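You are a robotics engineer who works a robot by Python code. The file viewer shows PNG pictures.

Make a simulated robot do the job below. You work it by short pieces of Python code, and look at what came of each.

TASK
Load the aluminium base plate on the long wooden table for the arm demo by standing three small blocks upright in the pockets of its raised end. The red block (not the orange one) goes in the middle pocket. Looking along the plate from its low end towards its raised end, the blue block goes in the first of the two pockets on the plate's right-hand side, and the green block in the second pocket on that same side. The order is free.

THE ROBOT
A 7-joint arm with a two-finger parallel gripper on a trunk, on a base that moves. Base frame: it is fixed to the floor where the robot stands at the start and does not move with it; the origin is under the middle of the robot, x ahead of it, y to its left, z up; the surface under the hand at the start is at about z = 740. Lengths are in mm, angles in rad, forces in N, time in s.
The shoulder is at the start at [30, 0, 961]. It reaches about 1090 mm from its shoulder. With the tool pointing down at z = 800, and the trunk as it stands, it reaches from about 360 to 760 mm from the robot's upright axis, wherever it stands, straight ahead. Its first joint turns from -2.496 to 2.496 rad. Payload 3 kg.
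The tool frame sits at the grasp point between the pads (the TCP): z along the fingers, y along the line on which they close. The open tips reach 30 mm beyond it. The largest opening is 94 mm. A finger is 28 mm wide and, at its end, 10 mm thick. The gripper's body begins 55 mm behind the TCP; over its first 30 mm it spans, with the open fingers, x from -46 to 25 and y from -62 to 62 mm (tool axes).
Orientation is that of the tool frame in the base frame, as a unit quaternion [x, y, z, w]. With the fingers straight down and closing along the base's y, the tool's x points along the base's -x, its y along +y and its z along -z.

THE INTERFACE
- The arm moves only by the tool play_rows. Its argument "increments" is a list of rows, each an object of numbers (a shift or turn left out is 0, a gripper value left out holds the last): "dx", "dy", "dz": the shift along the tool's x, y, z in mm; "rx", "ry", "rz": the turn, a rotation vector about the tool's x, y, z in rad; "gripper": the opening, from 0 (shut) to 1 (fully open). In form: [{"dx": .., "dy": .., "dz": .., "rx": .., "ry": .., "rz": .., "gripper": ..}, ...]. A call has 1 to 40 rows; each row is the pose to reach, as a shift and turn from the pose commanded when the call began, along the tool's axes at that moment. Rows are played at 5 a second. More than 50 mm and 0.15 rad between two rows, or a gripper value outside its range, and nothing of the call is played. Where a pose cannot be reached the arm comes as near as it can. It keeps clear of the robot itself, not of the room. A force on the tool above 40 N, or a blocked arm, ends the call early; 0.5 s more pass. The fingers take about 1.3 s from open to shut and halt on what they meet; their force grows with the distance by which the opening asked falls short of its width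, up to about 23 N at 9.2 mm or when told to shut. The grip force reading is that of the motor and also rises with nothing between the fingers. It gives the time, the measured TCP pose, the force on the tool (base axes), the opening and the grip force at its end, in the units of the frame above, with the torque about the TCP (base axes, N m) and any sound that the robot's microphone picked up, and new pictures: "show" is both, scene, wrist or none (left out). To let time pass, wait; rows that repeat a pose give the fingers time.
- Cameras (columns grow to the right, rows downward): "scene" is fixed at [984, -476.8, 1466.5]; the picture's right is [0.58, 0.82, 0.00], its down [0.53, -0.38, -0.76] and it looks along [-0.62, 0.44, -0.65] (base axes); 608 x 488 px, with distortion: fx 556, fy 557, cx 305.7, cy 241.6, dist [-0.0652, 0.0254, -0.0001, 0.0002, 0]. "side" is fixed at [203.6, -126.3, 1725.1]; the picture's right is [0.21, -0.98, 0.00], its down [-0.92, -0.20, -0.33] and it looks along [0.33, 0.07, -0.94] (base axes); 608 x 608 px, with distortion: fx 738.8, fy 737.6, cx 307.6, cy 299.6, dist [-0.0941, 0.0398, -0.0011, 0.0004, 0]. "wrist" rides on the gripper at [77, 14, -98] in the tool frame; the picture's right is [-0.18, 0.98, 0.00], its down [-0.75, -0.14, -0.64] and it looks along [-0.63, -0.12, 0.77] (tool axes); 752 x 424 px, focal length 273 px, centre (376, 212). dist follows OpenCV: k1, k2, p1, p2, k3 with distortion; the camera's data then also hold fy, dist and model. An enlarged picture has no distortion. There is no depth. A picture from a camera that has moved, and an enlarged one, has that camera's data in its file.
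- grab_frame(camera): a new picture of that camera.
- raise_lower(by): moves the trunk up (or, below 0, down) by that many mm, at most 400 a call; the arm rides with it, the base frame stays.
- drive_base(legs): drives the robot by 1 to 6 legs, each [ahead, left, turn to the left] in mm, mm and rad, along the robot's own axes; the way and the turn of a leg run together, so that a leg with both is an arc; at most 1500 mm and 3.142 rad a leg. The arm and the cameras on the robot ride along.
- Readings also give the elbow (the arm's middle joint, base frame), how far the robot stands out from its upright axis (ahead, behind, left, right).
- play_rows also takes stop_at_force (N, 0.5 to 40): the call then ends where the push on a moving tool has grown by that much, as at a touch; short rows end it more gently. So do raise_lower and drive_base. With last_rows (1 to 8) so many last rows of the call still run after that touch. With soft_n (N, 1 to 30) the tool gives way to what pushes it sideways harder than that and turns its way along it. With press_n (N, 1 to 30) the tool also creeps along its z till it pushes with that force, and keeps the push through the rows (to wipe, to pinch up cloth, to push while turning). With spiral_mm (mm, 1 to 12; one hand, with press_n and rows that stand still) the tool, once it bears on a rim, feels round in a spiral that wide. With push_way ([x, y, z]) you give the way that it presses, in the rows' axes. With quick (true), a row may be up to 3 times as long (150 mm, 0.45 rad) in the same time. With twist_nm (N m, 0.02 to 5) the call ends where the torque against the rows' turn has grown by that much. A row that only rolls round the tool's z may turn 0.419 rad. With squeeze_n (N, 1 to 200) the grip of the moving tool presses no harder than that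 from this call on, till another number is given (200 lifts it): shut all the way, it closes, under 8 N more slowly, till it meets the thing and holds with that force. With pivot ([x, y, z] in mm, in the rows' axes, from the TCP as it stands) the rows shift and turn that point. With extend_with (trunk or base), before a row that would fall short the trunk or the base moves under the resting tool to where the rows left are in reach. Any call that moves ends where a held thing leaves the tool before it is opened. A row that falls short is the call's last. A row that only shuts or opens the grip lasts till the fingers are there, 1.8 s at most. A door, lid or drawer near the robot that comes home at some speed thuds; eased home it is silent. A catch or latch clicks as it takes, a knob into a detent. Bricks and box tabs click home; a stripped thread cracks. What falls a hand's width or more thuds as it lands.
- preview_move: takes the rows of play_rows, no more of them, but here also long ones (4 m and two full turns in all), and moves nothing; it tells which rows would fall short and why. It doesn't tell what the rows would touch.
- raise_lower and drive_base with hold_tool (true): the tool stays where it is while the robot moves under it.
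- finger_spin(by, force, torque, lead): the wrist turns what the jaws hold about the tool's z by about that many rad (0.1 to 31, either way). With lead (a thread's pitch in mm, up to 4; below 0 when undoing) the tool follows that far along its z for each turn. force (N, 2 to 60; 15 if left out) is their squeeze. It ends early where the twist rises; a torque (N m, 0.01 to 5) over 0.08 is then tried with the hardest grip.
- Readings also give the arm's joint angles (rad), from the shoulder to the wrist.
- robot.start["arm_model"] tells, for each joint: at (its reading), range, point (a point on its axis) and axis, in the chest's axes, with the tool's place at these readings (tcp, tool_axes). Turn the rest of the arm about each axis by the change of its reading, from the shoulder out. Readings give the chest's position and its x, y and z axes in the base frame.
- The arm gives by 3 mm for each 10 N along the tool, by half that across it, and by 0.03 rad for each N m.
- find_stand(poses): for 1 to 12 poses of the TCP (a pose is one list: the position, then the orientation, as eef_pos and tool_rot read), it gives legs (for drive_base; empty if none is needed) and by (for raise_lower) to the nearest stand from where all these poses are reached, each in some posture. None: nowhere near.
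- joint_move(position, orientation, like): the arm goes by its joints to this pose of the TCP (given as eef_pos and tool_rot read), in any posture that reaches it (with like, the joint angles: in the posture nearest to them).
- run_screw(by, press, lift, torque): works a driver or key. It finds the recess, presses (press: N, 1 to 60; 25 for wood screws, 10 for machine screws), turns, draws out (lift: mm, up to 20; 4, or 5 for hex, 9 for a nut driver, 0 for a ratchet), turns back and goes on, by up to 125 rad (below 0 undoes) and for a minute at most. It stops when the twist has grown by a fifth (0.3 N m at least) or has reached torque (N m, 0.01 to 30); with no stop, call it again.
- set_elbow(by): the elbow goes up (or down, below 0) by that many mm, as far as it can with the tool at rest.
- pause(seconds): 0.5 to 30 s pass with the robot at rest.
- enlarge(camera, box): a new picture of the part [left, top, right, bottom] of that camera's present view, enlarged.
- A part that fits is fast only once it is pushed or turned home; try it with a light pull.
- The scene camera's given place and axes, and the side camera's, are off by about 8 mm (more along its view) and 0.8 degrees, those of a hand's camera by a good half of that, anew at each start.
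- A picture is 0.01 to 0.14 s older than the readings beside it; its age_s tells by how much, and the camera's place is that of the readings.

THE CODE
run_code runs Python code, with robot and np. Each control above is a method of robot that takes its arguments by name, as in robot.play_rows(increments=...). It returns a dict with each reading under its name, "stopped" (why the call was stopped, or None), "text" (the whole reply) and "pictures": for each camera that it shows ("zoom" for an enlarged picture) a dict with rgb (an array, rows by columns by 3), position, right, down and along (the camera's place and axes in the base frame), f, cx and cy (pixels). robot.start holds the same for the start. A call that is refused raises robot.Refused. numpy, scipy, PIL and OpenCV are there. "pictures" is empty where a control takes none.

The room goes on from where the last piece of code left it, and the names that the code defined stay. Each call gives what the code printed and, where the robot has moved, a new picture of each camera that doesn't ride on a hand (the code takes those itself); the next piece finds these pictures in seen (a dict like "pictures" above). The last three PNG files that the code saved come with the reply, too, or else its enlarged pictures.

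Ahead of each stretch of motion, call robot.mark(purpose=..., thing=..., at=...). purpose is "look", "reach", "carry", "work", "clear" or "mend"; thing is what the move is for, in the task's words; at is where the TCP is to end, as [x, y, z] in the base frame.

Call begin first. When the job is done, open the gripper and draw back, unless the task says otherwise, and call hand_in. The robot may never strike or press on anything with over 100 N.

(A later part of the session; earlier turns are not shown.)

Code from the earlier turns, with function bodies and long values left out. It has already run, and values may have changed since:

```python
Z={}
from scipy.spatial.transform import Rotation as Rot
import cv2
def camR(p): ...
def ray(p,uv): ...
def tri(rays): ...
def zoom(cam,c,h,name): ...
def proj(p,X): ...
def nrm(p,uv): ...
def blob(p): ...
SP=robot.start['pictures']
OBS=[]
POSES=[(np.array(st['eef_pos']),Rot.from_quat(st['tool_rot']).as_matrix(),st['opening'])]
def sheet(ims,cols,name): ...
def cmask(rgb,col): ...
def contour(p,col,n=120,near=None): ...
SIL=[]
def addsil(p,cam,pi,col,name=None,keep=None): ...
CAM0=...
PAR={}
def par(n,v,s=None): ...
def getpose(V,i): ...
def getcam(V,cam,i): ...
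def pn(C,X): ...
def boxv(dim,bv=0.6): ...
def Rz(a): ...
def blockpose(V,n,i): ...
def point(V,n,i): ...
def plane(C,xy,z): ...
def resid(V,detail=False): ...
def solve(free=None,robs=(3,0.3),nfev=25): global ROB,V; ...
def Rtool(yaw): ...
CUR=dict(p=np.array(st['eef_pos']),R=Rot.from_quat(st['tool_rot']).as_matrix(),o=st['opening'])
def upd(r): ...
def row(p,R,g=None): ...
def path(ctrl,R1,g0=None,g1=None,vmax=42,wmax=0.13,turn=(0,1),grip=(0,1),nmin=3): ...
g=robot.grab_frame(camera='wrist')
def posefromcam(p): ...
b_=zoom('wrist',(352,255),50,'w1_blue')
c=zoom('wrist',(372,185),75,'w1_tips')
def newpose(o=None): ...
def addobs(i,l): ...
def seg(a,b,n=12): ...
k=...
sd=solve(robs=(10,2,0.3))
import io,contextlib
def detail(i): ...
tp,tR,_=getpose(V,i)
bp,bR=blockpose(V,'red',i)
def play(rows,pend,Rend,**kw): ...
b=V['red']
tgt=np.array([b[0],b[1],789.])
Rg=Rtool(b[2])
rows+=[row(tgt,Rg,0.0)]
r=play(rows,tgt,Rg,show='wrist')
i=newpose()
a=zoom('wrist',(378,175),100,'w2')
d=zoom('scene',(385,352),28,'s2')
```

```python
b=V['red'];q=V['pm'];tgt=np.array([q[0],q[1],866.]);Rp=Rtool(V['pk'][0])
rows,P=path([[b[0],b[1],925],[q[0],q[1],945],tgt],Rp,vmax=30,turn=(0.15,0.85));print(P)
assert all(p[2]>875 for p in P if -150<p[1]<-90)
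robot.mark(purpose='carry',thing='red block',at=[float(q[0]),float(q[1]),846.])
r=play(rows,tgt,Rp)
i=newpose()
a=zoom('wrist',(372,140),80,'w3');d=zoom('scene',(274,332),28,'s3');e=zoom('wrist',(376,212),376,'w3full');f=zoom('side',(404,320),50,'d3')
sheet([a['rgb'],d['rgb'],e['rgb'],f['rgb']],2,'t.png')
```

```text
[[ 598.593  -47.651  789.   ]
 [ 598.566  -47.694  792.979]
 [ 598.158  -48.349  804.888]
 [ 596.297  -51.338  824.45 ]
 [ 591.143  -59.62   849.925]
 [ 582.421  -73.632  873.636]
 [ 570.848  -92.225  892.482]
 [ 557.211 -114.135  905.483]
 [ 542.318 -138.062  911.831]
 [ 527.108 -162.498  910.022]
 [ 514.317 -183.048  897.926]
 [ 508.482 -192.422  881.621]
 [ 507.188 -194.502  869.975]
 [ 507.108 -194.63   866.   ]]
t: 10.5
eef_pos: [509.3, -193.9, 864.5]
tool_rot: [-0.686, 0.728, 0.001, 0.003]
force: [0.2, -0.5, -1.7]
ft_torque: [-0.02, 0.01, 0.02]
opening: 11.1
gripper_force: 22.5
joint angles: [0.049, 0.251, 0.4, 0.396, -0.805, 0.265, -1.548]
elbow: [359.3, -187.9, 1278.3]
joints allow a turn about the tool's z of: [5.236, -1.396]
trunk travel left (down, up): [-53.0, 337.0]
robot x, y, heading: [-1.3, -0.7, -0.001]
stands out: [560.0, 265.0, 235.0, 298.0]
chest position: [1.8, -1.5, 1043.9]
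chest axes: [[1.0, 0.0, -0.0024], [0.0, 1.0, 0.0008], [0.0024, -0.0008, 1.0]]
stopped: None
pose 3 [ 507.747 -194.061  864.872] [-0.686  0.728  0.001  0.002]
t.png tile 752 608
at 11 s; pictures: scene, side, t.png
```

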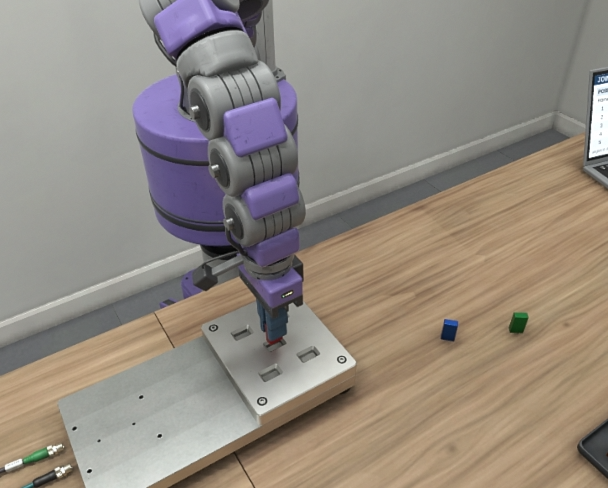

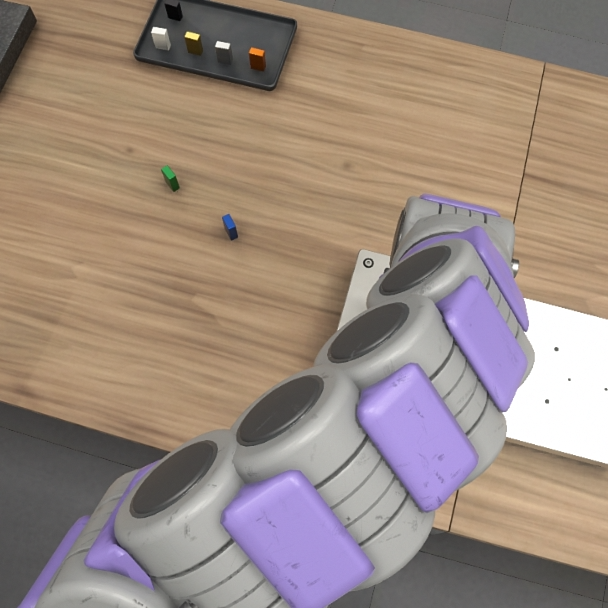

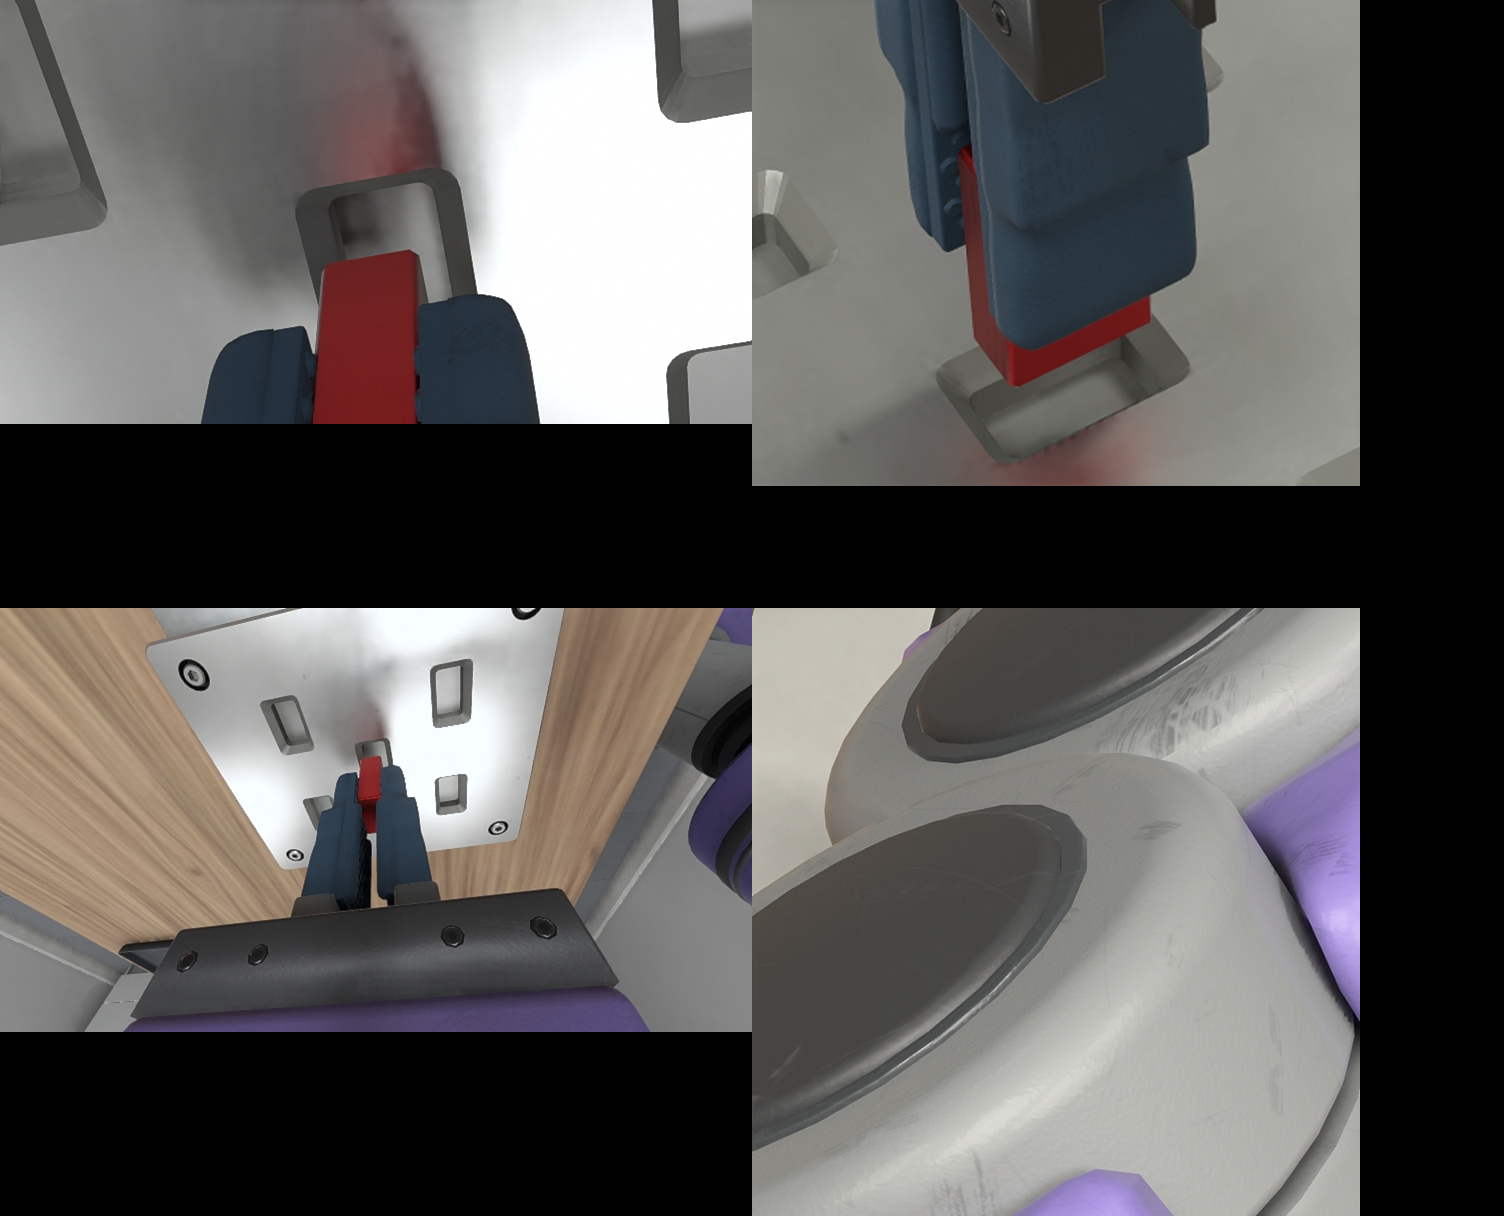

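```python
def pix(cam,i,X):
    xy=pn(getcam(V,cam,i),X)[0]
    if cam=='wrist': return xy*273.4+[376,212]
    p=SP[cam];r2=xy@xy;s=1+p['dist'][0]*r2+p['dist'][1]*r2*r2
    return xy*s*[p['f'],p['fy']]+[p['cx'],p['cy']]
def screws(i,names):
    T=[]
    for n in names:
        X=point(V,n,i);c=pix('wrist',i,X);h=max(np.linalg.norm(pix('wrist',i,X+d)-c) for d in([8,0,0],[0,8,0]))*3
        p=zoom('wrist',c,h,'tmp');uv,im=blob(p);OBS.append(('wrist',i,n,nrm(p,uv)));T.append(cv2.resize(im,(376,212)))
    return T
def addlines(pn_,i,name,lines,n=12):
    SIL.append((Z[pn_]['cam'],i,name,np.array([nrm(Z[pn_],q) for a,b in lines for q in seg(a,b,n)])))
T=screws(i,['sA','sB','sD'])
par('heldred',[0,0,30,0,0,0],[3,1,3,.02,.03,.02])
addlines('w3',3,'heldred',[((325,263),(411,249)),((322,268),(316,350)),((420,256),(428,302))])
addlines('s3',3,'heldred',[((208,155),(222,338)),((222,338),(260,386)),((262,387),(398,323)),((398,323),(397,296))])
addlines('s2',2,'heldred',[((240,228),(219,392)),((219,392),(274,431)),((278,431),(314,396))])
addobs(2,[('s2','tip++',(211,318)),('s2','tip+-',(279,365)),('w2','tip+-',(293,173)),('w2','tip++',(388,156))])
sd=solve(robs=(2,0.3))
for n in ['wrist','zs','dim','tip','blue','green','pm','pb','pg','pk','pose0','pose1','pose2','pose3','heldred']: print(n,V[n],sd[n])
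detail(2);detail(3)
def report(i,held,pk):
    bp,bR=blockpose(V,held,i);bot=bp+bR[:,2]*V['dim'][2]/2
    print('tool',getpose(V,i)[0],'bottom',bot,'off',bot-[*V[pk],V['zs'][0]],'axis',bR[:,2],'yaw err deg',np.degrees(np.arctan2(-bR[1,0],-bR[0,0])-V['pk'][0]))
    return bot,bR
bot,bR=report(3,'heldred','pm')
def cray(pn_,i,uv):
    C=getcam(V,Z[pn_]['cam'],i);d=C[1]@np.r_[nrm(Z[pn_],uv)/C[2],1];return C[0],d/np.linalg.norm(d)
X,e=tri([cray('scene_pm',0,(385,179)),cray('side_pm',0,(153,362))]);print('chamfer foot',X,e)
print('floor',tri([cray('scene_pm',0,(390,220)),(X,np.array([0,0,1.]))]))
for uv in [(160,295),(290,402),(441,360),(320,254)]:
    print((plane(getcam(V,'side',0),nrm(Z['side_pm'],uv),X[2])[0,:2]-V['pm'])@Rz(V['pk'][0])[:2,:2])
sheet(T,3,'t.png')
```

```text
cost 58.72058593746088
wrist [ 1.968 -7.742  1.799 -0.002 -0.002  0.007] [0.351 0.669 0.877 0.002 0.002 0.002]
zs [805.263 780.19  739.477] [1.05  1.099 1.144]
dim [22.282 11.223 40.169] [0.138 0.121 0.259]
tip [13.686  0.687 29.566] [0.149 0.125 0.905]
blue [623.117  74.139   0.684] [0.694 0.813 0.012]
green [681.775 180.562   0.869] [0.885 1.056 0.013]
pm [ 506.791 -194.354] [0.457 0.468]
pb [ 548.582 -229.199] [0.472 0.486]
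pg [ 553.171 -164.796] [0.462 0.489]
pk [ 1.508 32.078 21.06   3.474] [0.005 0.126 0.091 0.249]
pose0 [-0.326 -0.086 -0.021 -0.001  0.     0.   ] [0.67  0.67  0.555 0.002 0.002 0.002]
pose1 [-0.224  0.563  0.887  0.002  0.001 -0.001] [0.532 0.557 0.552 0.002 0.003 0.002]
pose2 [ 0.232 -0.107 -0.174 -0.    -0.    -0.   ] [0.59  0.573 0.701 0.003 0.003 0.003]
pose3 [ 0.304 -0.398 -0.737 -0.     0.     0.   ] [0.464 0.461 0.5   0.002 0.002 0.002]
heldred [ 0.275 -0.001 28.74  -0.013 -0.004 -0.002] [0.349 0.276 1.025 0.014 0.017 0.018]
scene 2 tip++ [0.178 0.024]
scene 2 tip+- [0.034 0.081]
wrist 2 tip+- [ 0.723 -0.347]
wrist 2 tip++ [-0.331  0.007]
sil scene 2 heldred [-0.103  0.033  0.07 ]
wrist 3 sA [-0.022 -0.019]
wrist 3 sB [0.008 0.022]
wrist 3 sD [0.001 0.003]
sil wrist 3 heldred [-0.403  0.26   0.49 ]
sil scene 3 heldred [-0.037  0.057  0.158]
tool [ 508.052 -194.459  864.135] bottom [ 507.838 -194.395  815.311] off [ 1.047 -0.04  10.048] axis [-0.011  0.01  -1.   ] yaw err deg 0.34665598558468286
chamfer foot [ 500.942 -182.27   800.734] [np.float64(0.14247728379055602), np.float64(0.1424772837906625)]
floor (array([ 501.04 , -182.105,  794.346]), [np.float64(0.19239586729708577), np.float64(0.1923958672970149)])
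[12.392  0.575]
[-0.71  6.96]
[-12.45   -0.286]
[-0.146 -6.827]
t.png tile 376 212
at 11 s; pictures: t.png
```

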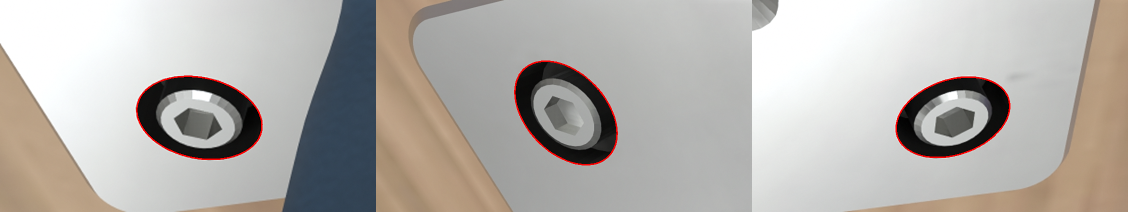

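```python
ZF=794.3
def insert(i,bot,pk,Rn=None):
    tp,tR,_=getpose(V,i);CUR.update(p=tp,R=tR)
    Rn=tR if Rn is None else Rn
    off=Rn@(tR.T@(bot-tp))
    end=np.array([*V[pk],ZF])-off;D=tp[2]-end[2]
    hs=list(np.linspace(D,5,5)[1:])+[3,1.5,0.3,-0.7,-1.7]
    rows=[row(end+[0,0,h],Rn) for h in hs]
    print('expected seat',end)
    return play(rows,end,Rn,stop_at_force=5)
r=insert(3,bot,'pm')
i=newpose()
a=zoom('wrist',(372,160),80,'w4');d=zoom('scene',(274,336),28,'s4')
sheet([a['rgb'],d['rgb']],2,'t.png')
```

```text
expected seat [ 507.005 -194.419  843.123]
t: 12.7
eef_pos: [507.8, -193.5, 842.8]
tool_rot: [-0.685, 0.728, 0.001, 0.003]
force: [0.3, 0.7, 1.9]
ft_torque: [-0.02, 0.03, 0.01]
opening: 11.1
gripper_force: 22.7
joint angles: [0.052, 0.267, 0.398, 0.398, -0.808, 0.25, -1.543]
elbow: [367.9, -189.9, 1259.3]
joints allow a turn about the tool's z of: [5.236, -1.396]
trunk travel left (down, up): [-53.0, 337.0]
robot x, y, heading: [-1.3, -0.7, -0.001]
stands out: [559.0, 265.0, 235.0, 298.0]
chest position: [1.6, -1.4, 1044.0]
chest axes: [[1.0, 0.0, -0.0022], [0.0, 1.0, 0.0008], [0.0022, -0.0008, 1.0]]
stopped: None
pose 4 [ 506.624 -194.992  843.292] [-0.685  0.728  0.001  0.   ]
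t.png tile 752 486
at 13 s; pictures: scene, side, t.png
```

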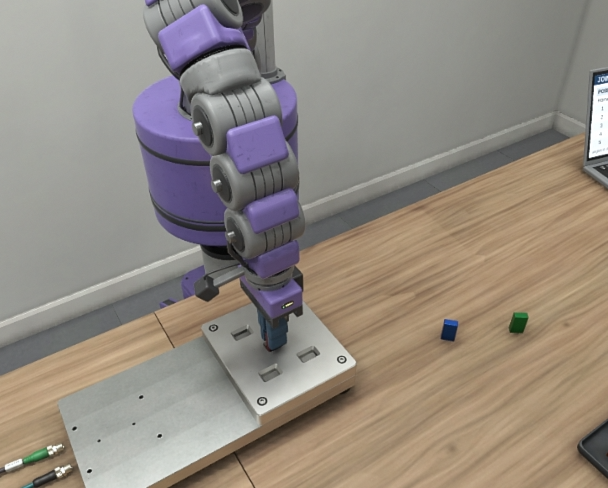

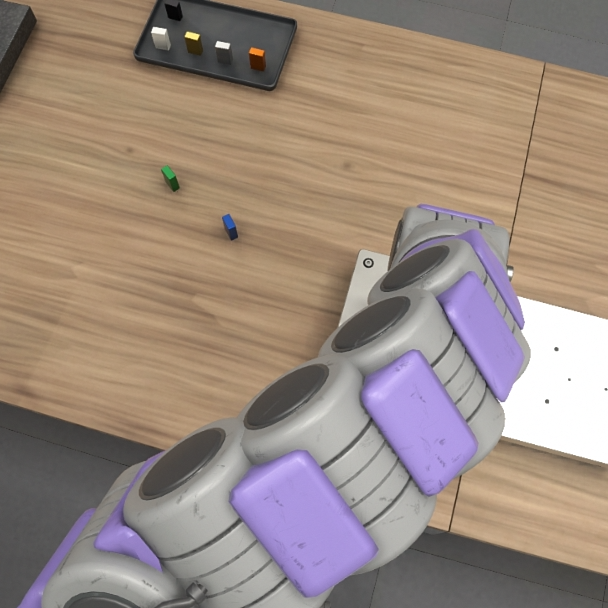

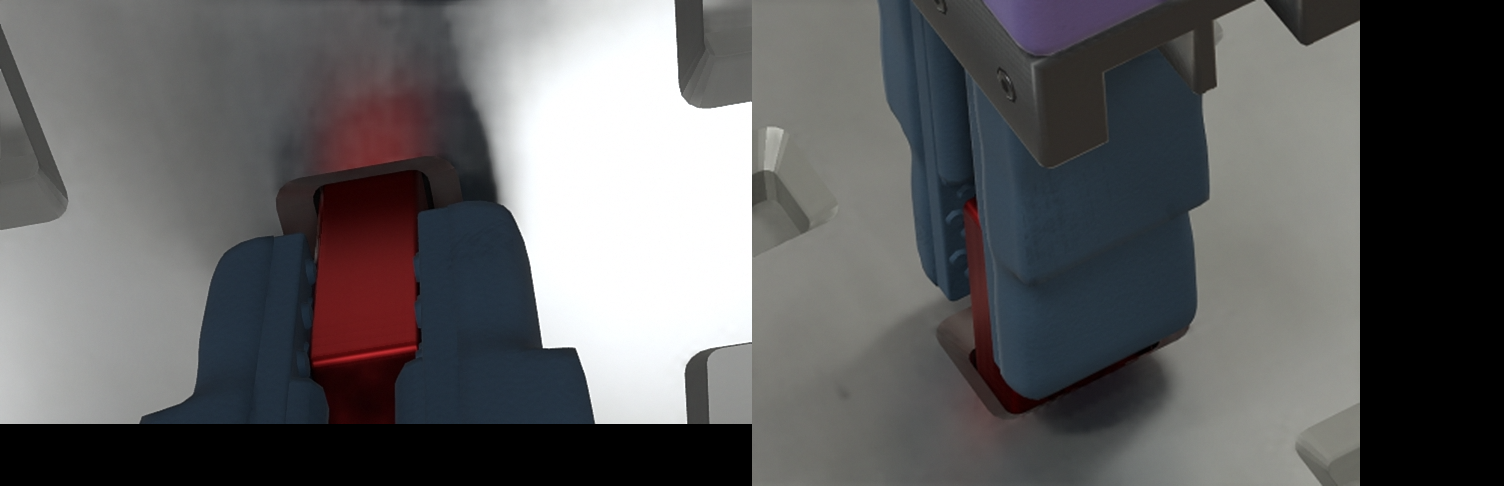

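```python
T=screws(i,['sA','sB','sD']);sheet(T,3,'t.png')
sd=solve(free=['pose4'],robs=(0.3,));detail(4);report(4,'heldred','pm');
```

```text
t.png tile 376 212
cost 59.52491940271929
wrist 4 sA [-0.068  0.003]
wrist 4 sB [0.018 0.02 ]
wrist 4 sD [ 0.03  -0.026]
tool [ 506.975 -194.505  843.385] bottom [ 506.735 -194.522  794.562] off [ -0.056  -0.168 -10.701] axis [-0.012  0.008 -1.   ] yaw err deg 0.3164576786092699
at 13 s; pictures: t.png
```

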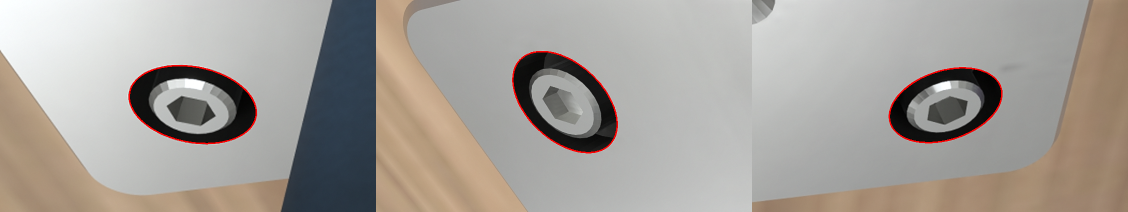

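```python
def release(name,up=42,g=0.36):
    p=CUR['p'].copy();R=CUR['R'];e=p+[0,0,up]
    robot.mark(purpose='clear',thing=name,at=[float(a) for a in e])
    rows,P=path([e],R,vmax=22)
    return play([row(p,R,g)]+rows,e,R)
CUR['p']=CUR['p']-[0,0,0.8]
r=release('red block')
assert r['stopped'] is None
b=V['blue'];tgt=np.array([b[0],b[1],789.5]);Rg=Rtool(b[2]);p=CUR['p']
rows,P=path([p+[0,10,45],[b[0],b[1],930],[b[0],b[1],880],tgt],Rg,vmax=36,turn=(0.08,0.75));print(P)
robot.mark(purpose='reach',thing='blue block',at=[float(a) for a in tgt])
r=play(rows,tgt,Rg)
i=newpose();err=POSES[i][0]-tgt;print('err',err)
if r['stopped'] is None and np.abs(err).max()<2.5:
    r=play([row(tgt,Rg,0.0)],tgt,Rg);i=newpose()
a=zoom('wrist',(378,175),100,'w6');d=zoom('scene',(450,327),28,'s6');e=zoom('scene',(274,336),28,'s6red')
sheet([a['rgb'],d['rgb'],e['rgb']],2,'t.png')
```

```text
t: 14.4
eef_pos: [506.5, -194.3, 884.6]
tool_rot: [-0.686, 0.728, 0.001, 0.003]
force: [-0.2, -0.1, 0.0]
ft_torque: [0.01, -0.02, -0.02]
opening: 33.9
gripper_force: 0.1
joint angles: [0.056, 0.237, 0.394, 0.398, -0.798, 0.279, -1.55]
elbow: [350.6, -189.4, 1290.7]
joints allow a turn about the tool's z of: [5.236, -1.396]
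trunk travel left (down, up): [-53.0, 337.0]
robot x, y, heading: [-1.3, -0.7, -0.001]
stands out: [559.0, 265.0, 235.0, 298.0]
chest position: [1.7, -1.5, 1043.9]
chest axes: [[1.0, 0.0, -0.0023], [0.0, 1.0, 0.0009], [0.0023, -0.0009, 1.0]]
stopped: None
[[ 507.005 -194.419  884.323]
 [ 507.329 -192.851  888.133]
 [ 510.469 -184.051  896.201]
 [ 517.693 -166.189  903.84 ]
 [ 528.76  -139.985  909.806]
 [ 542.443 -108.262  913.289]
 [ 556.398  -76.289  913.975]
 [ 570.42   -44.398  912.02 ]
 [ 584.377  -12.825  906.986]
 [ 598.005   17.876  897.644]
 [ 610.503   45.932  881.331]
 [ 619.429   65.906  854.793]
 [ 622.524   72.818  826.842]
 [ 623.069   74.032  806.119]
 [ 623.116   74.137  793.655]
 [ 623.117   74.139  789.5  ]]
t: 18.6
eef_pos: [622.8, 74.3, 789.3]
tool_rot: [-0.336, 0.942, -0.002, -0.001]
force: [1.6, -0.5, -0.5]
ft_torque: [-0.01, 0.02, 0.01]
opening: 33.9
gripper_force: 0.1
joint angles: [-0.382, 0.382, 0.223, 0.29, -0.253, 0.269, -0.539]
elbow: [476.0, 54.2, 1202.9]
joints allow a turn about the tool's z of: [3.665, -2.443]
trunk travel left (down, up): [-53.0, 337.0]
robot x, y, heading: [-1.3, -0.7, -0.001]
stands out: [680.0, 265.0, 235.0, 235.0]
chest position: [3.4, 1.5, 1044.2]
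chest axes: [[1.0, 0.0, -0.0029], [0.0, 1.0, -0.0011], [0.0029, 0.0011, 1.0]]
stopped: None
pose 5 [622.625  73.435 789.221] [-0.335  0.942 -0.001 -0.001]
err [-0.492 -0.704 -0.279]
t: 19.3
eef_pos: [624.3, 74.4, 788.8]
tool_rot: [-0.336, 0.942, -0.002, -0.001]
force: [-0.7, 0.4, 0.7]
mean force: [0.01, -0.23, 0.0]
ft_torque: [0.02, -0.03, 0.0]
opening: 11.1
gripper_force: 22.6
joint angles: [-0.382, 0.384, 0.223, 0.29, -0.253, 0.271, -0.541]
elbow: [475.3, 55.3, 1198.3]
joints allow a turn about the tool's z of: [3.665, -2.443]
trunk travel left (down, up): [-53.0, 337.0]
robot x, y, heading: [-1.3, -0.7, -0.001]
stands out: [681.0, 265.0, 235.0, 235.0]
chest position: [3.4, 1.5, 1044.2]
chest axes: [[1.0, 0.0, -0.003], [0.0, 1.0, -0.0012], [0.003, 0.0012, 1.0]]
stopped: None
pose 6 [625.023  74.687 789.195] [-0.337  0.942 -0.002 -0.002]
t.png tile 752 486
at 19 s; pictures: scene, side, t.png
```

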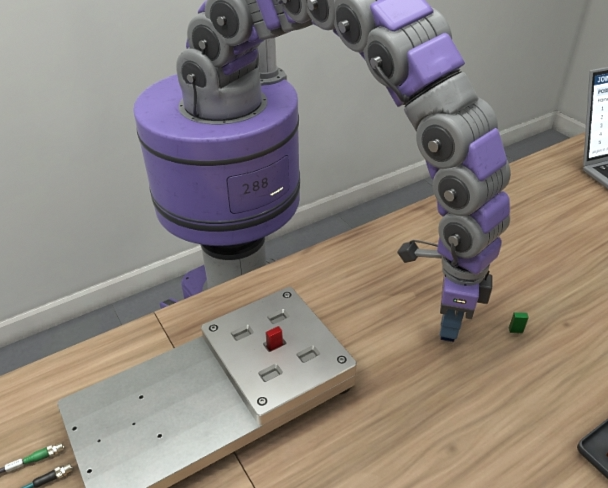

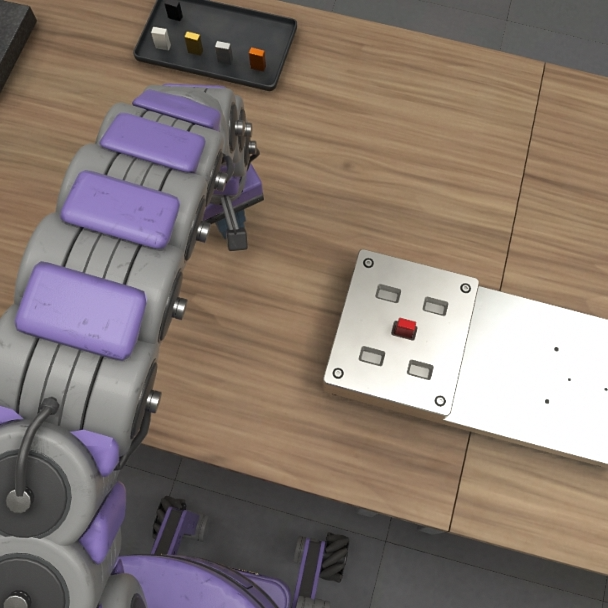

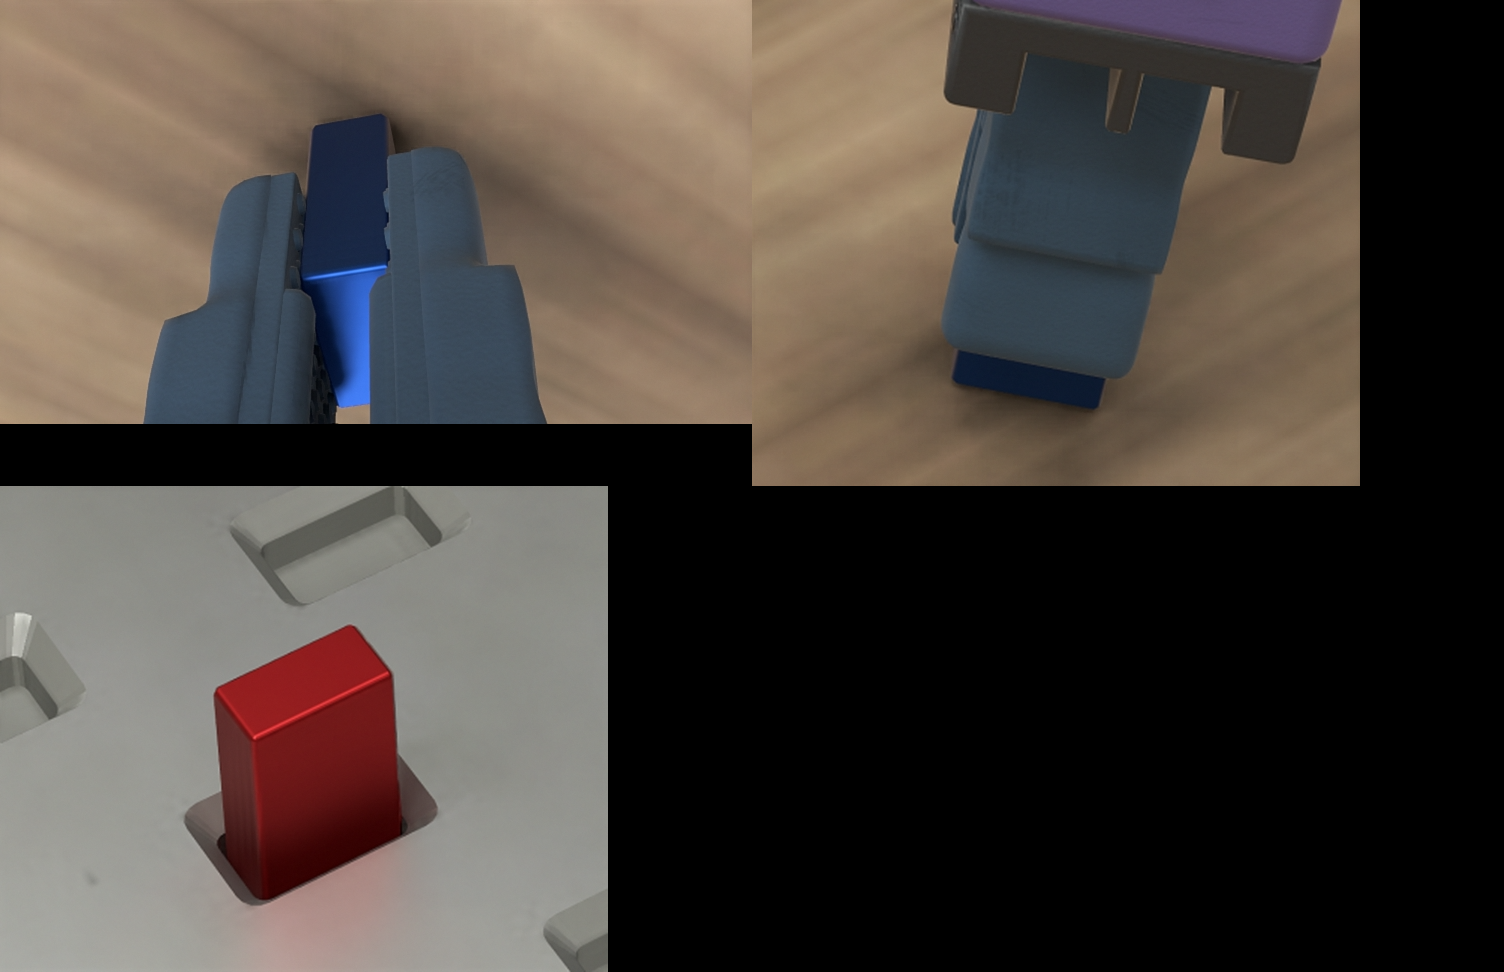

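```python
b=V['blue'];q=V['pb'];tgt=np.array([q[0],q[1],866.])
rows,P=path([[b[0],b[1],930],[q[0]+8,q[1]+15,965],tgt],Rp,vmax=36,turn=(0.1,0.8));print(P)
assert all(p[2]>885 for p in P if -200<p[1]<-80)
robot.mark(purpose='carry',thing='blue block',at=[float(q[0]),float(q[1]),843.])
r=play(rows,tgt,Rp)
i=newpose()
a=zoom('wrist',(372,140),80,'w7');d=zoom('scene',(270,361),28,'s7');e=zoom('wrist',(376,212),376,'w7full')
sheet([a['rgb'],d['rgb'],e['rgb']],2,'t.png')
```

```text
[[ 623.117   74.139  789.5  ]
 [ 623.1     74.065  793.376]
 [ 622.839   72.939  804.942]
 [ 621.7     68.012  823.62 ]
 [ 618.753   55.302  847.328]
 [ 613.452   32.523  871.664]
 [ 606.868    4.363  890.817]
 [ 599.615  -26.491  904.96 ]
 [ 591.947  -58.891  914.794]
 [ 584.001  -92.18   920.631]
 [ 575.862 -125.884  922.359]
 [ 567.616 -159.451  919.279]
 [ 559.656 -190.924  909.984]
 [ 553.731 -213.116  895.756]
 [ 550.331 -224.586  880.633]
 [ 548.923 -228.477  869.793]
 [ 548.582 -229.199  866.   ]]
t: 23.6
eef_pos: [548.5, -229.5, 866.2]
tool_rot: [-0.683, 0.73, -0.002, -0.001]
force: [-0.7, -0.3, -0.1]
ft_torque: [0.02, -0.04, 0.01]
opening: 11.1
gripper_force: 22.9
joint angles: [-0.047, 0.291, 0.428, 0.309, -0.642, 0.312, -1.766]
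elbow: [386.0, -183.9, 1260.1]
joints allow a turn about the tool's z of: [4.887, -1.222]
trunk travel left (down, up): [-53.0, 337.0]
robot x, y, heading: [-1.3, -0.7, -0.001]
stands out: [609.0, 265.0, 235.0, 333.0]
chest position: [1.8, -1.0, 1044.4]
chest axes: [[1.0, 0.0, -0.0025], [0.0, 1.0, 0.0009], [0.0025, -0.0009, 1.0]]
stopped: None
pose 7 [ 549.056 -230.284  867.221] [-0.683  0.73  -0.001 -0.001]
t.png tile 752 486
at 24 s; pictures: scene, side, t.png
```

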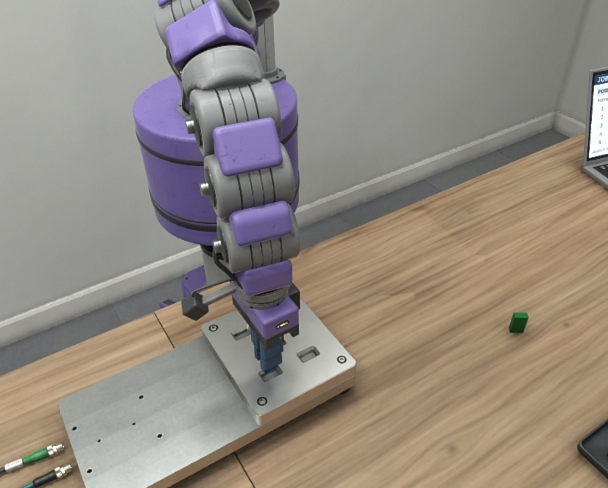

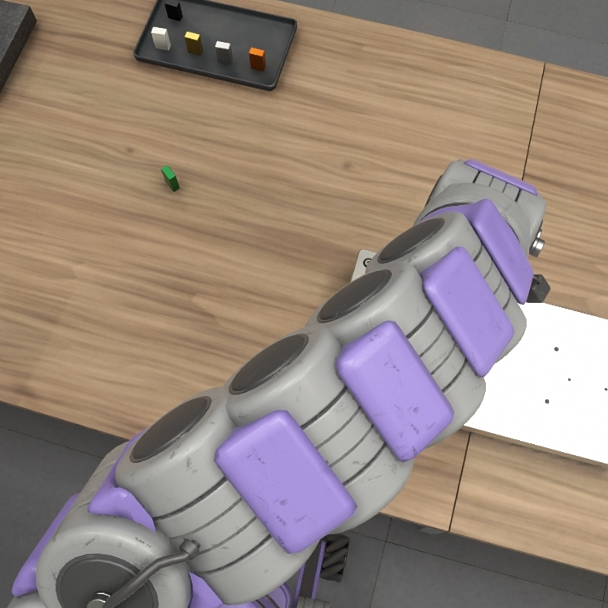

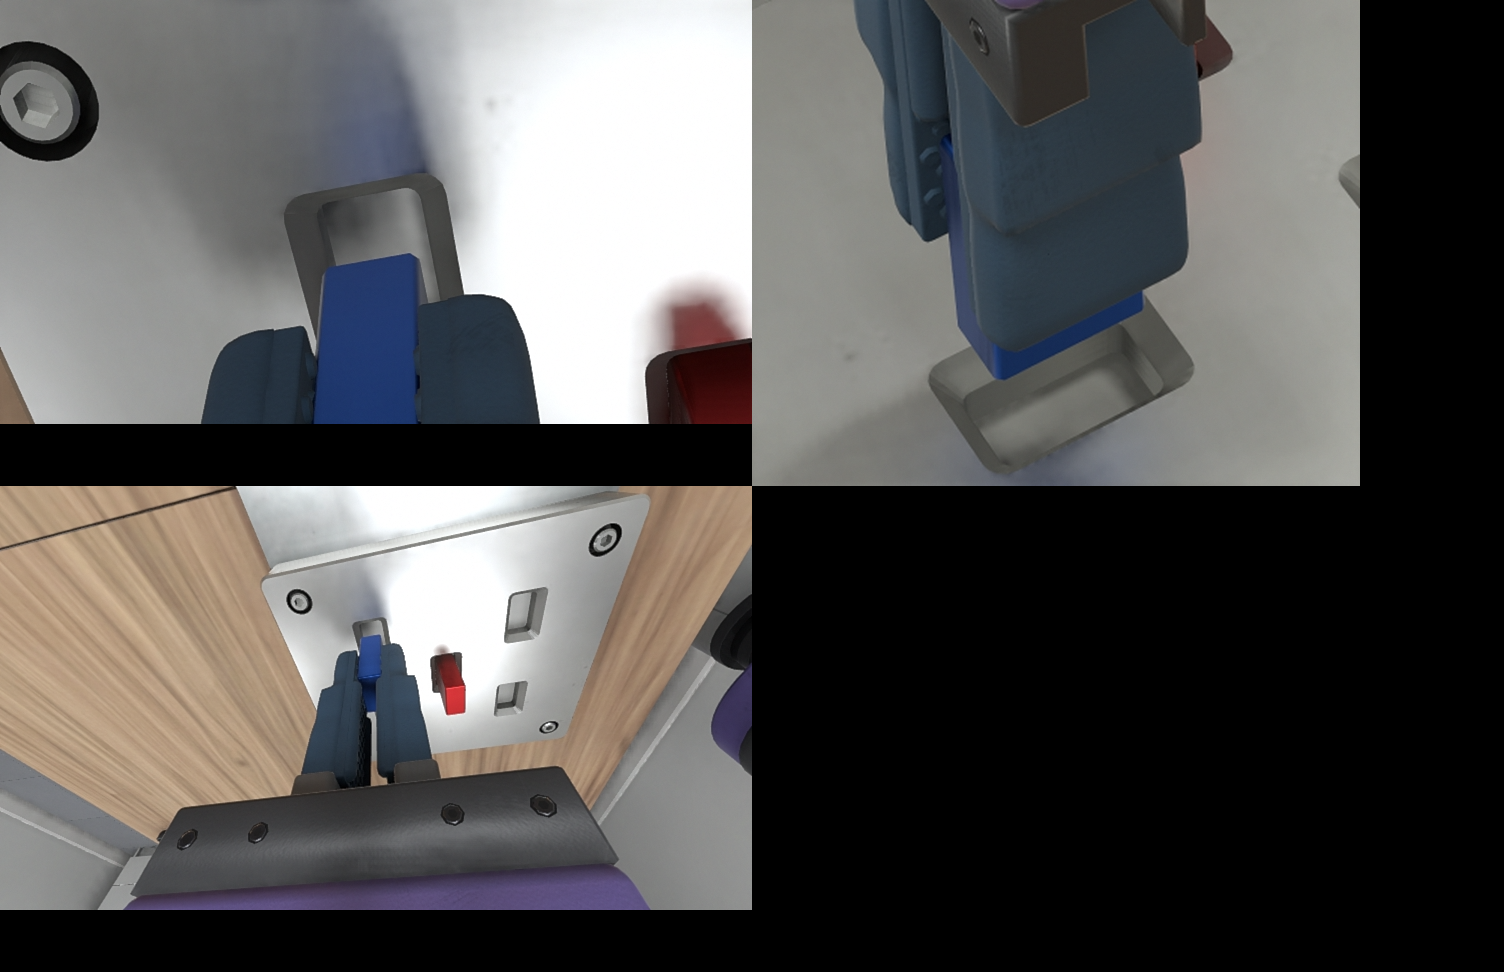

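```python
T=screws(i,['sB','sC','sD'])
par('heldblue',[0,0,29,0,0,0],[3,1,3,.02,.03,.02])
addlines('w7',7,'heldblue',[((326,268),(412,253)),((323,272),(316,350)),((420,260),(428,302))])
addlines('s7',7,'heldblue',[((191,145),(206,325)),((206,326),(245,379)),((248,380),(391,312)),((391,312),(390,290))])
sd=solve(free=['pose7','heldblue'],robs=(2,0.3));detail(7);print(V['heldblue'])
bot,bR=report(7,'heldblue','pb')
if np.linalg.norm(bot[:2]-V['pb'])<2:
    r=insert(7,bot,'pb',Rp)
    i=newpose();T+=screws(i,['sB','sC','sD']);solve(free=['pose%d'%i],robs=(0.3,));detail(i);report(i,'heldblue','pb')
    a=zoom('wrist',(372,160),80,'w8');d=zoom('scene',(270,365),28,'s8')
    sheet([a['rgb'],d['rgb']],2,'t.png')
sheet(T,3,'u.png')
```

```text
cost 64.65155427402873
wrist 7 sB [-0.019 -0.036]
wrist 7 sC [-0.021  0.074]
wrist 7 sD [ 0.092 -0.06 ]
sil wrist 7 heldblue [-0.286  0.337  0.553]
sil scene 7 heldblue [-0.     0.062  0.169]
[-0.386 -0.119 28.836 -0.011 -0.008  0.001]
tool [ 548.156 -229.963  865.942] bottom [ 548.008 -229.514  817.023] off [-0.574 -0.315 11.76 ] axis [-0.012  0.006 -1.   ] yaw err deg -0.21782753904678845
expected seat [ 548.644 -229.746  843.218]
t: 26.2
eef_pos: [549.3, -228.3, 843.4]
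tool_rot: [-0.683, 0.73, 0.0, -0.001]
force: [1.2, -0.2, -0.5]
ft_torque: [0.0, 0.02, -0.02]
opening: 11.1
gripper_force: 23.1
joint angles: [-0.052, 0.309, 0.431, 0.307, -0.625, 0.298, -1.78]
elbow: [392.4, -183.6, 1243.8]
joints allow a turn about the tool's z of: [4.887, -1.222]
trunk travel left (down, up): [-53.0, 337.0]
robot x, y, heading: [-1.4, -0.7, -0.001]
stands out: [610.0, 265.0, 235.0, 332.0]
chest position: [1.7, -1.0, 1044.4]
chest axes: [[1.0, 0.0, -0.0026], [0.0, 1.0, 0.0009], [0.0026, -0.0009, 1.0]]
stopped in row 9: the force on the tool changed by as much as was asked; the commanded pose now lies on the row's line, as far along as the tool got
stopped: stopped in row 9: the force on the tool changed by as much as was asked; the commanded pose now lies on the row's line, as far along as the tool got
pose 8 [ 548.856 -228.782  844.48 ] [-0.683  0.731  0.    -0.001]
cost 67.27719103377882
wrist 8 sB [-0.045 -0.053]
wrist 8 sC [-0.026  0.079]
wrist 8 sD [ 0.111 -0.077]
tool [ 548.703 -229.231  843.238] bottom [ 548.513 -228.757  794.32 ] off [ -0.069   0.442 -10.943] axis [-0.013  0.007 -1.   ] yaw err deg -0.225398583789967
t.png tile 752 486
u.png tile 376 212
at 26 s; pictures: scene, side, t.png, u.png
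```

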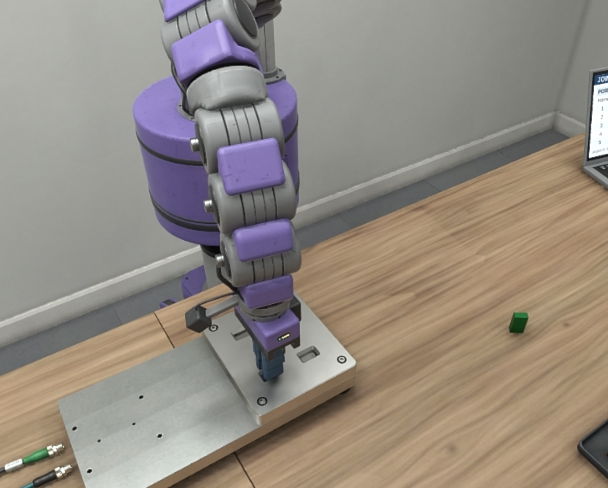

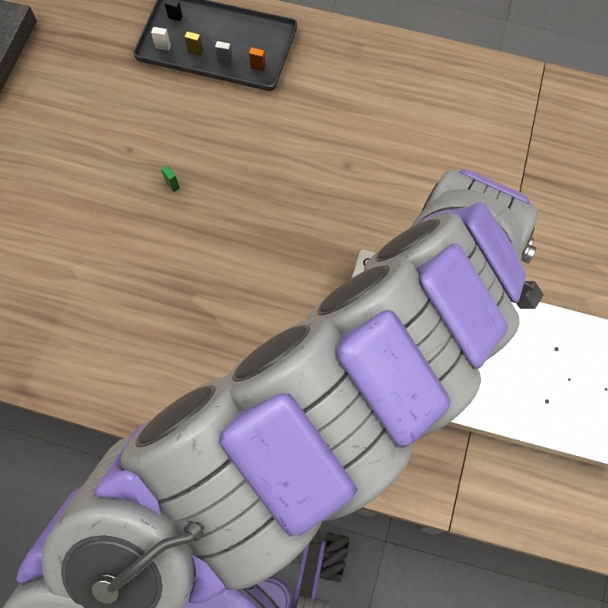

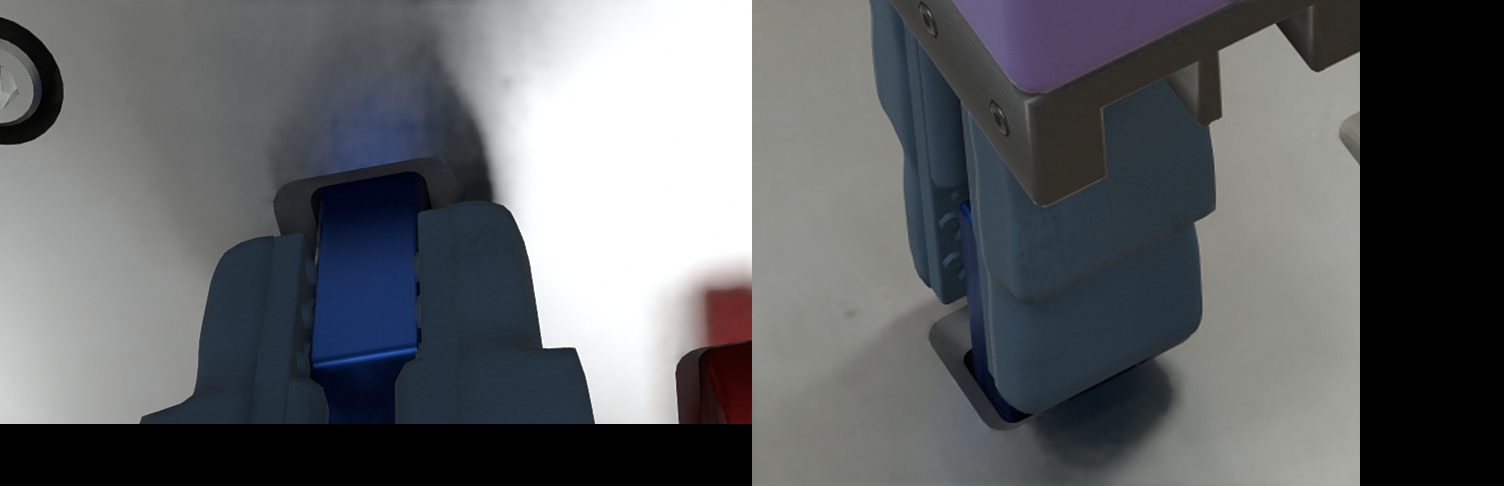

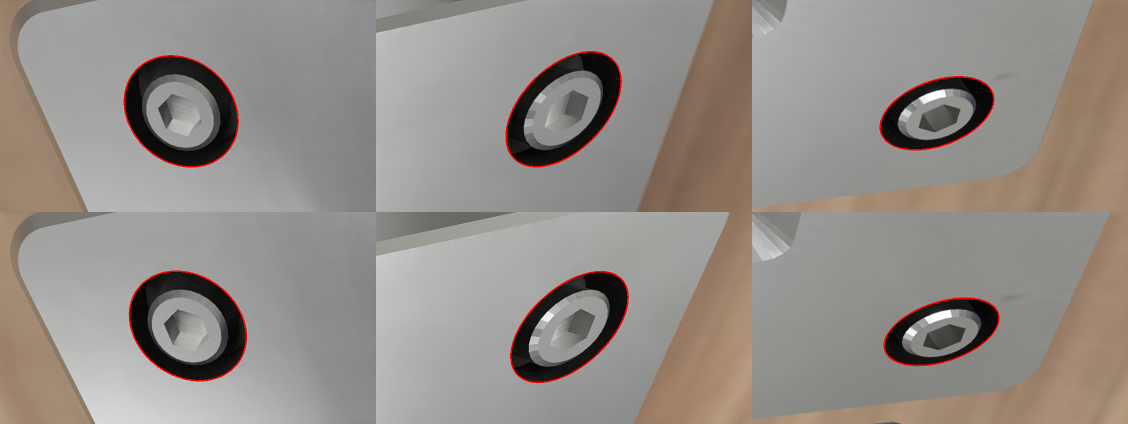

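```python
CUR['p']=getpose(V,8)[0]
r=release('blue block')
assert r['stopped'] is None
b=V['green'];tgt=np.array([b[0],b[1],789.5]);Rg=Rtool(b[2]);p=CUR['p']
rows,P=path([p+[2,15,45],[b[0],b[1],930],[b[0],b[1],885],tgt],Rg,vmax=40,turn=(0.08,0.75));print(P)
robot.mark(purpose='reach',thing='green block',at=[float(a) for a in tgt])
r=play(rows,tgt,Rg)
i=newpose();err=POSES[i][0]-tgt;print('err',err)
if r['stopped'] is None and np.abs(err).max()<2.5:
    r=play([row(tgt,Rg,0.0)],tgt,Rg);i=newpose()
a=zoom('wrist',(378,175),100,'w10');d=zoom('scene',(519,319),28,'s10');e=zoom('scene',(274,355),45,'s10b')
sheet([a['rgb'],d['rgb'],e['rgb']],2,'t.png')
```

```text
t: 28.4
eef_pos: [548.1, -227.9, 885.2]
tool_rot: [-0.684, 0.729, -0.001, 0.0]
force: [-0.5, -0.9, 0.7]
ft_torque: [0.04, -0.01, 0.03]
opening: 34.1
gripper_force: 0.1
joint angles: [-0.033, 0.279, 0.414, 0.312, -0.641, 0.323, -1.756]
elbow: [378.3, -183.0, 1271.6]
joints allow a turn about the tool's z of: [4.712, -1.222]
trunk travel left (down, up): [-53.0, 337.0]
robot x, y, heading: [-1.3, -0.7, -0.001]
stands out: [609.0, 265.0, 235.0, 332.0]
chest position: [1.8, -1.0, 1044.4]
chest axes: [[1.0, 0.0, -0.0026], [0.0, 1.0, 0.0009], [0.0026, -0.0009, 1.0]]
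stopped: None
[[ 548.703 -229.231  885.238]
 [ 549.126 -227.297  888.551]
 [ 551.749 -218.091  895.057]
 [ 557.143 -200.552  901.341]
 [ 565.182 -175.162  906.771]
 [ 575.793 -142.143  911.116]
 [ 587.836 -105.001  913.892]
 [ 599.968  -67.793  915.024]
 [ 612.145  -30.585  914.674]
 [ 624.341    6.57   912.775]
 [ 636.519   43.59   909.038]
 [ 648.618   80.296  902.83 ]
 [ 660.475  116.21   892.804]
 [ 671.513  149.586  875.852]
 [ 678.853  171.751  850.308]
 [ 681.302  179.138  824.399]
 [ 681.737  180.448  805.037]
 [ 681.774  180.561  793.384]
 [ 681.775  180.562  789.5  ]]
t: 33.0
eef_pos: [682.5, 180.6, 788.1]
tool_rot: [-0.421, 0.907, 0.001, 0.001]
force: [-0.4, 0.0, 0.1]
ft_torque: [-0.01, -0.02, 0.0]
opening: 34.1
gripper_force: 0.1
joint angles: [-0.565, 0.473, 0.213, 0.136, -0.066, 0.386, -0.695]
elbow: [489.0, 145.6, 1150.0]
joints allow a turn about the tool's z of: [3.84, -2.618]
trunk travel left (down, up): [-53.0, 337.0]
robot x, y, heading: [-1.3, -0.7, -0.001]
stands out: [741.0, 265.0, 235.0, 235.0]
chest position: [3.1, 2.9, 1045.4]
chest axes: [[1.0, 0.0, -0.0032], [0.0, 1.0, -0.002], [0.0032, 0.002, 1.0]]
stopped: None
pose 9 [681.367 181.111 789.252] [-0.42   0.907  0.001  0.001]
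err [-0.408  0.548 -0.248]
t: 33.8
eef_pos: [683.0, 180.1, 789.4]
tool_rot: [-0.421, 0.907, 0.0, 0.0]
force: [-1.1, -0.4, -1.0]
mean force: [0.0, 0.19, 0.09]
ft_torque: [0.01, 0.01, 0.01]
opening: 11.3
gripper_force: 23.2
joint angles: [-0.565, 0.473, 0.211, 0.134, -0.066, 0.387, -0.695]
elbow: [489.0, 145.6, 1150.0]
joints allow a turn about the tool's z of: [3.84, -2.618]
trunk travel left (down, up): [-53.0, 337.0]
robot x, y, heading: [-1.3, -0.7, -0.001]
stands out: [742.0, 265.0, 235.0, 235.0]
chest position: [3.1, 2.9, 1045.4]
chest axes: [[1.0, 0.0, -0.0032], [0.0, 1.0, -0.002], [0.0032, 0.002, 1.0]]
stopped: None
pose 10 [681.86  180.687 790.723] [-0.42   0.908  0.    -0.   ]
t.png tile 752 486
at 34 s; pictures: scene, side, t.png
```

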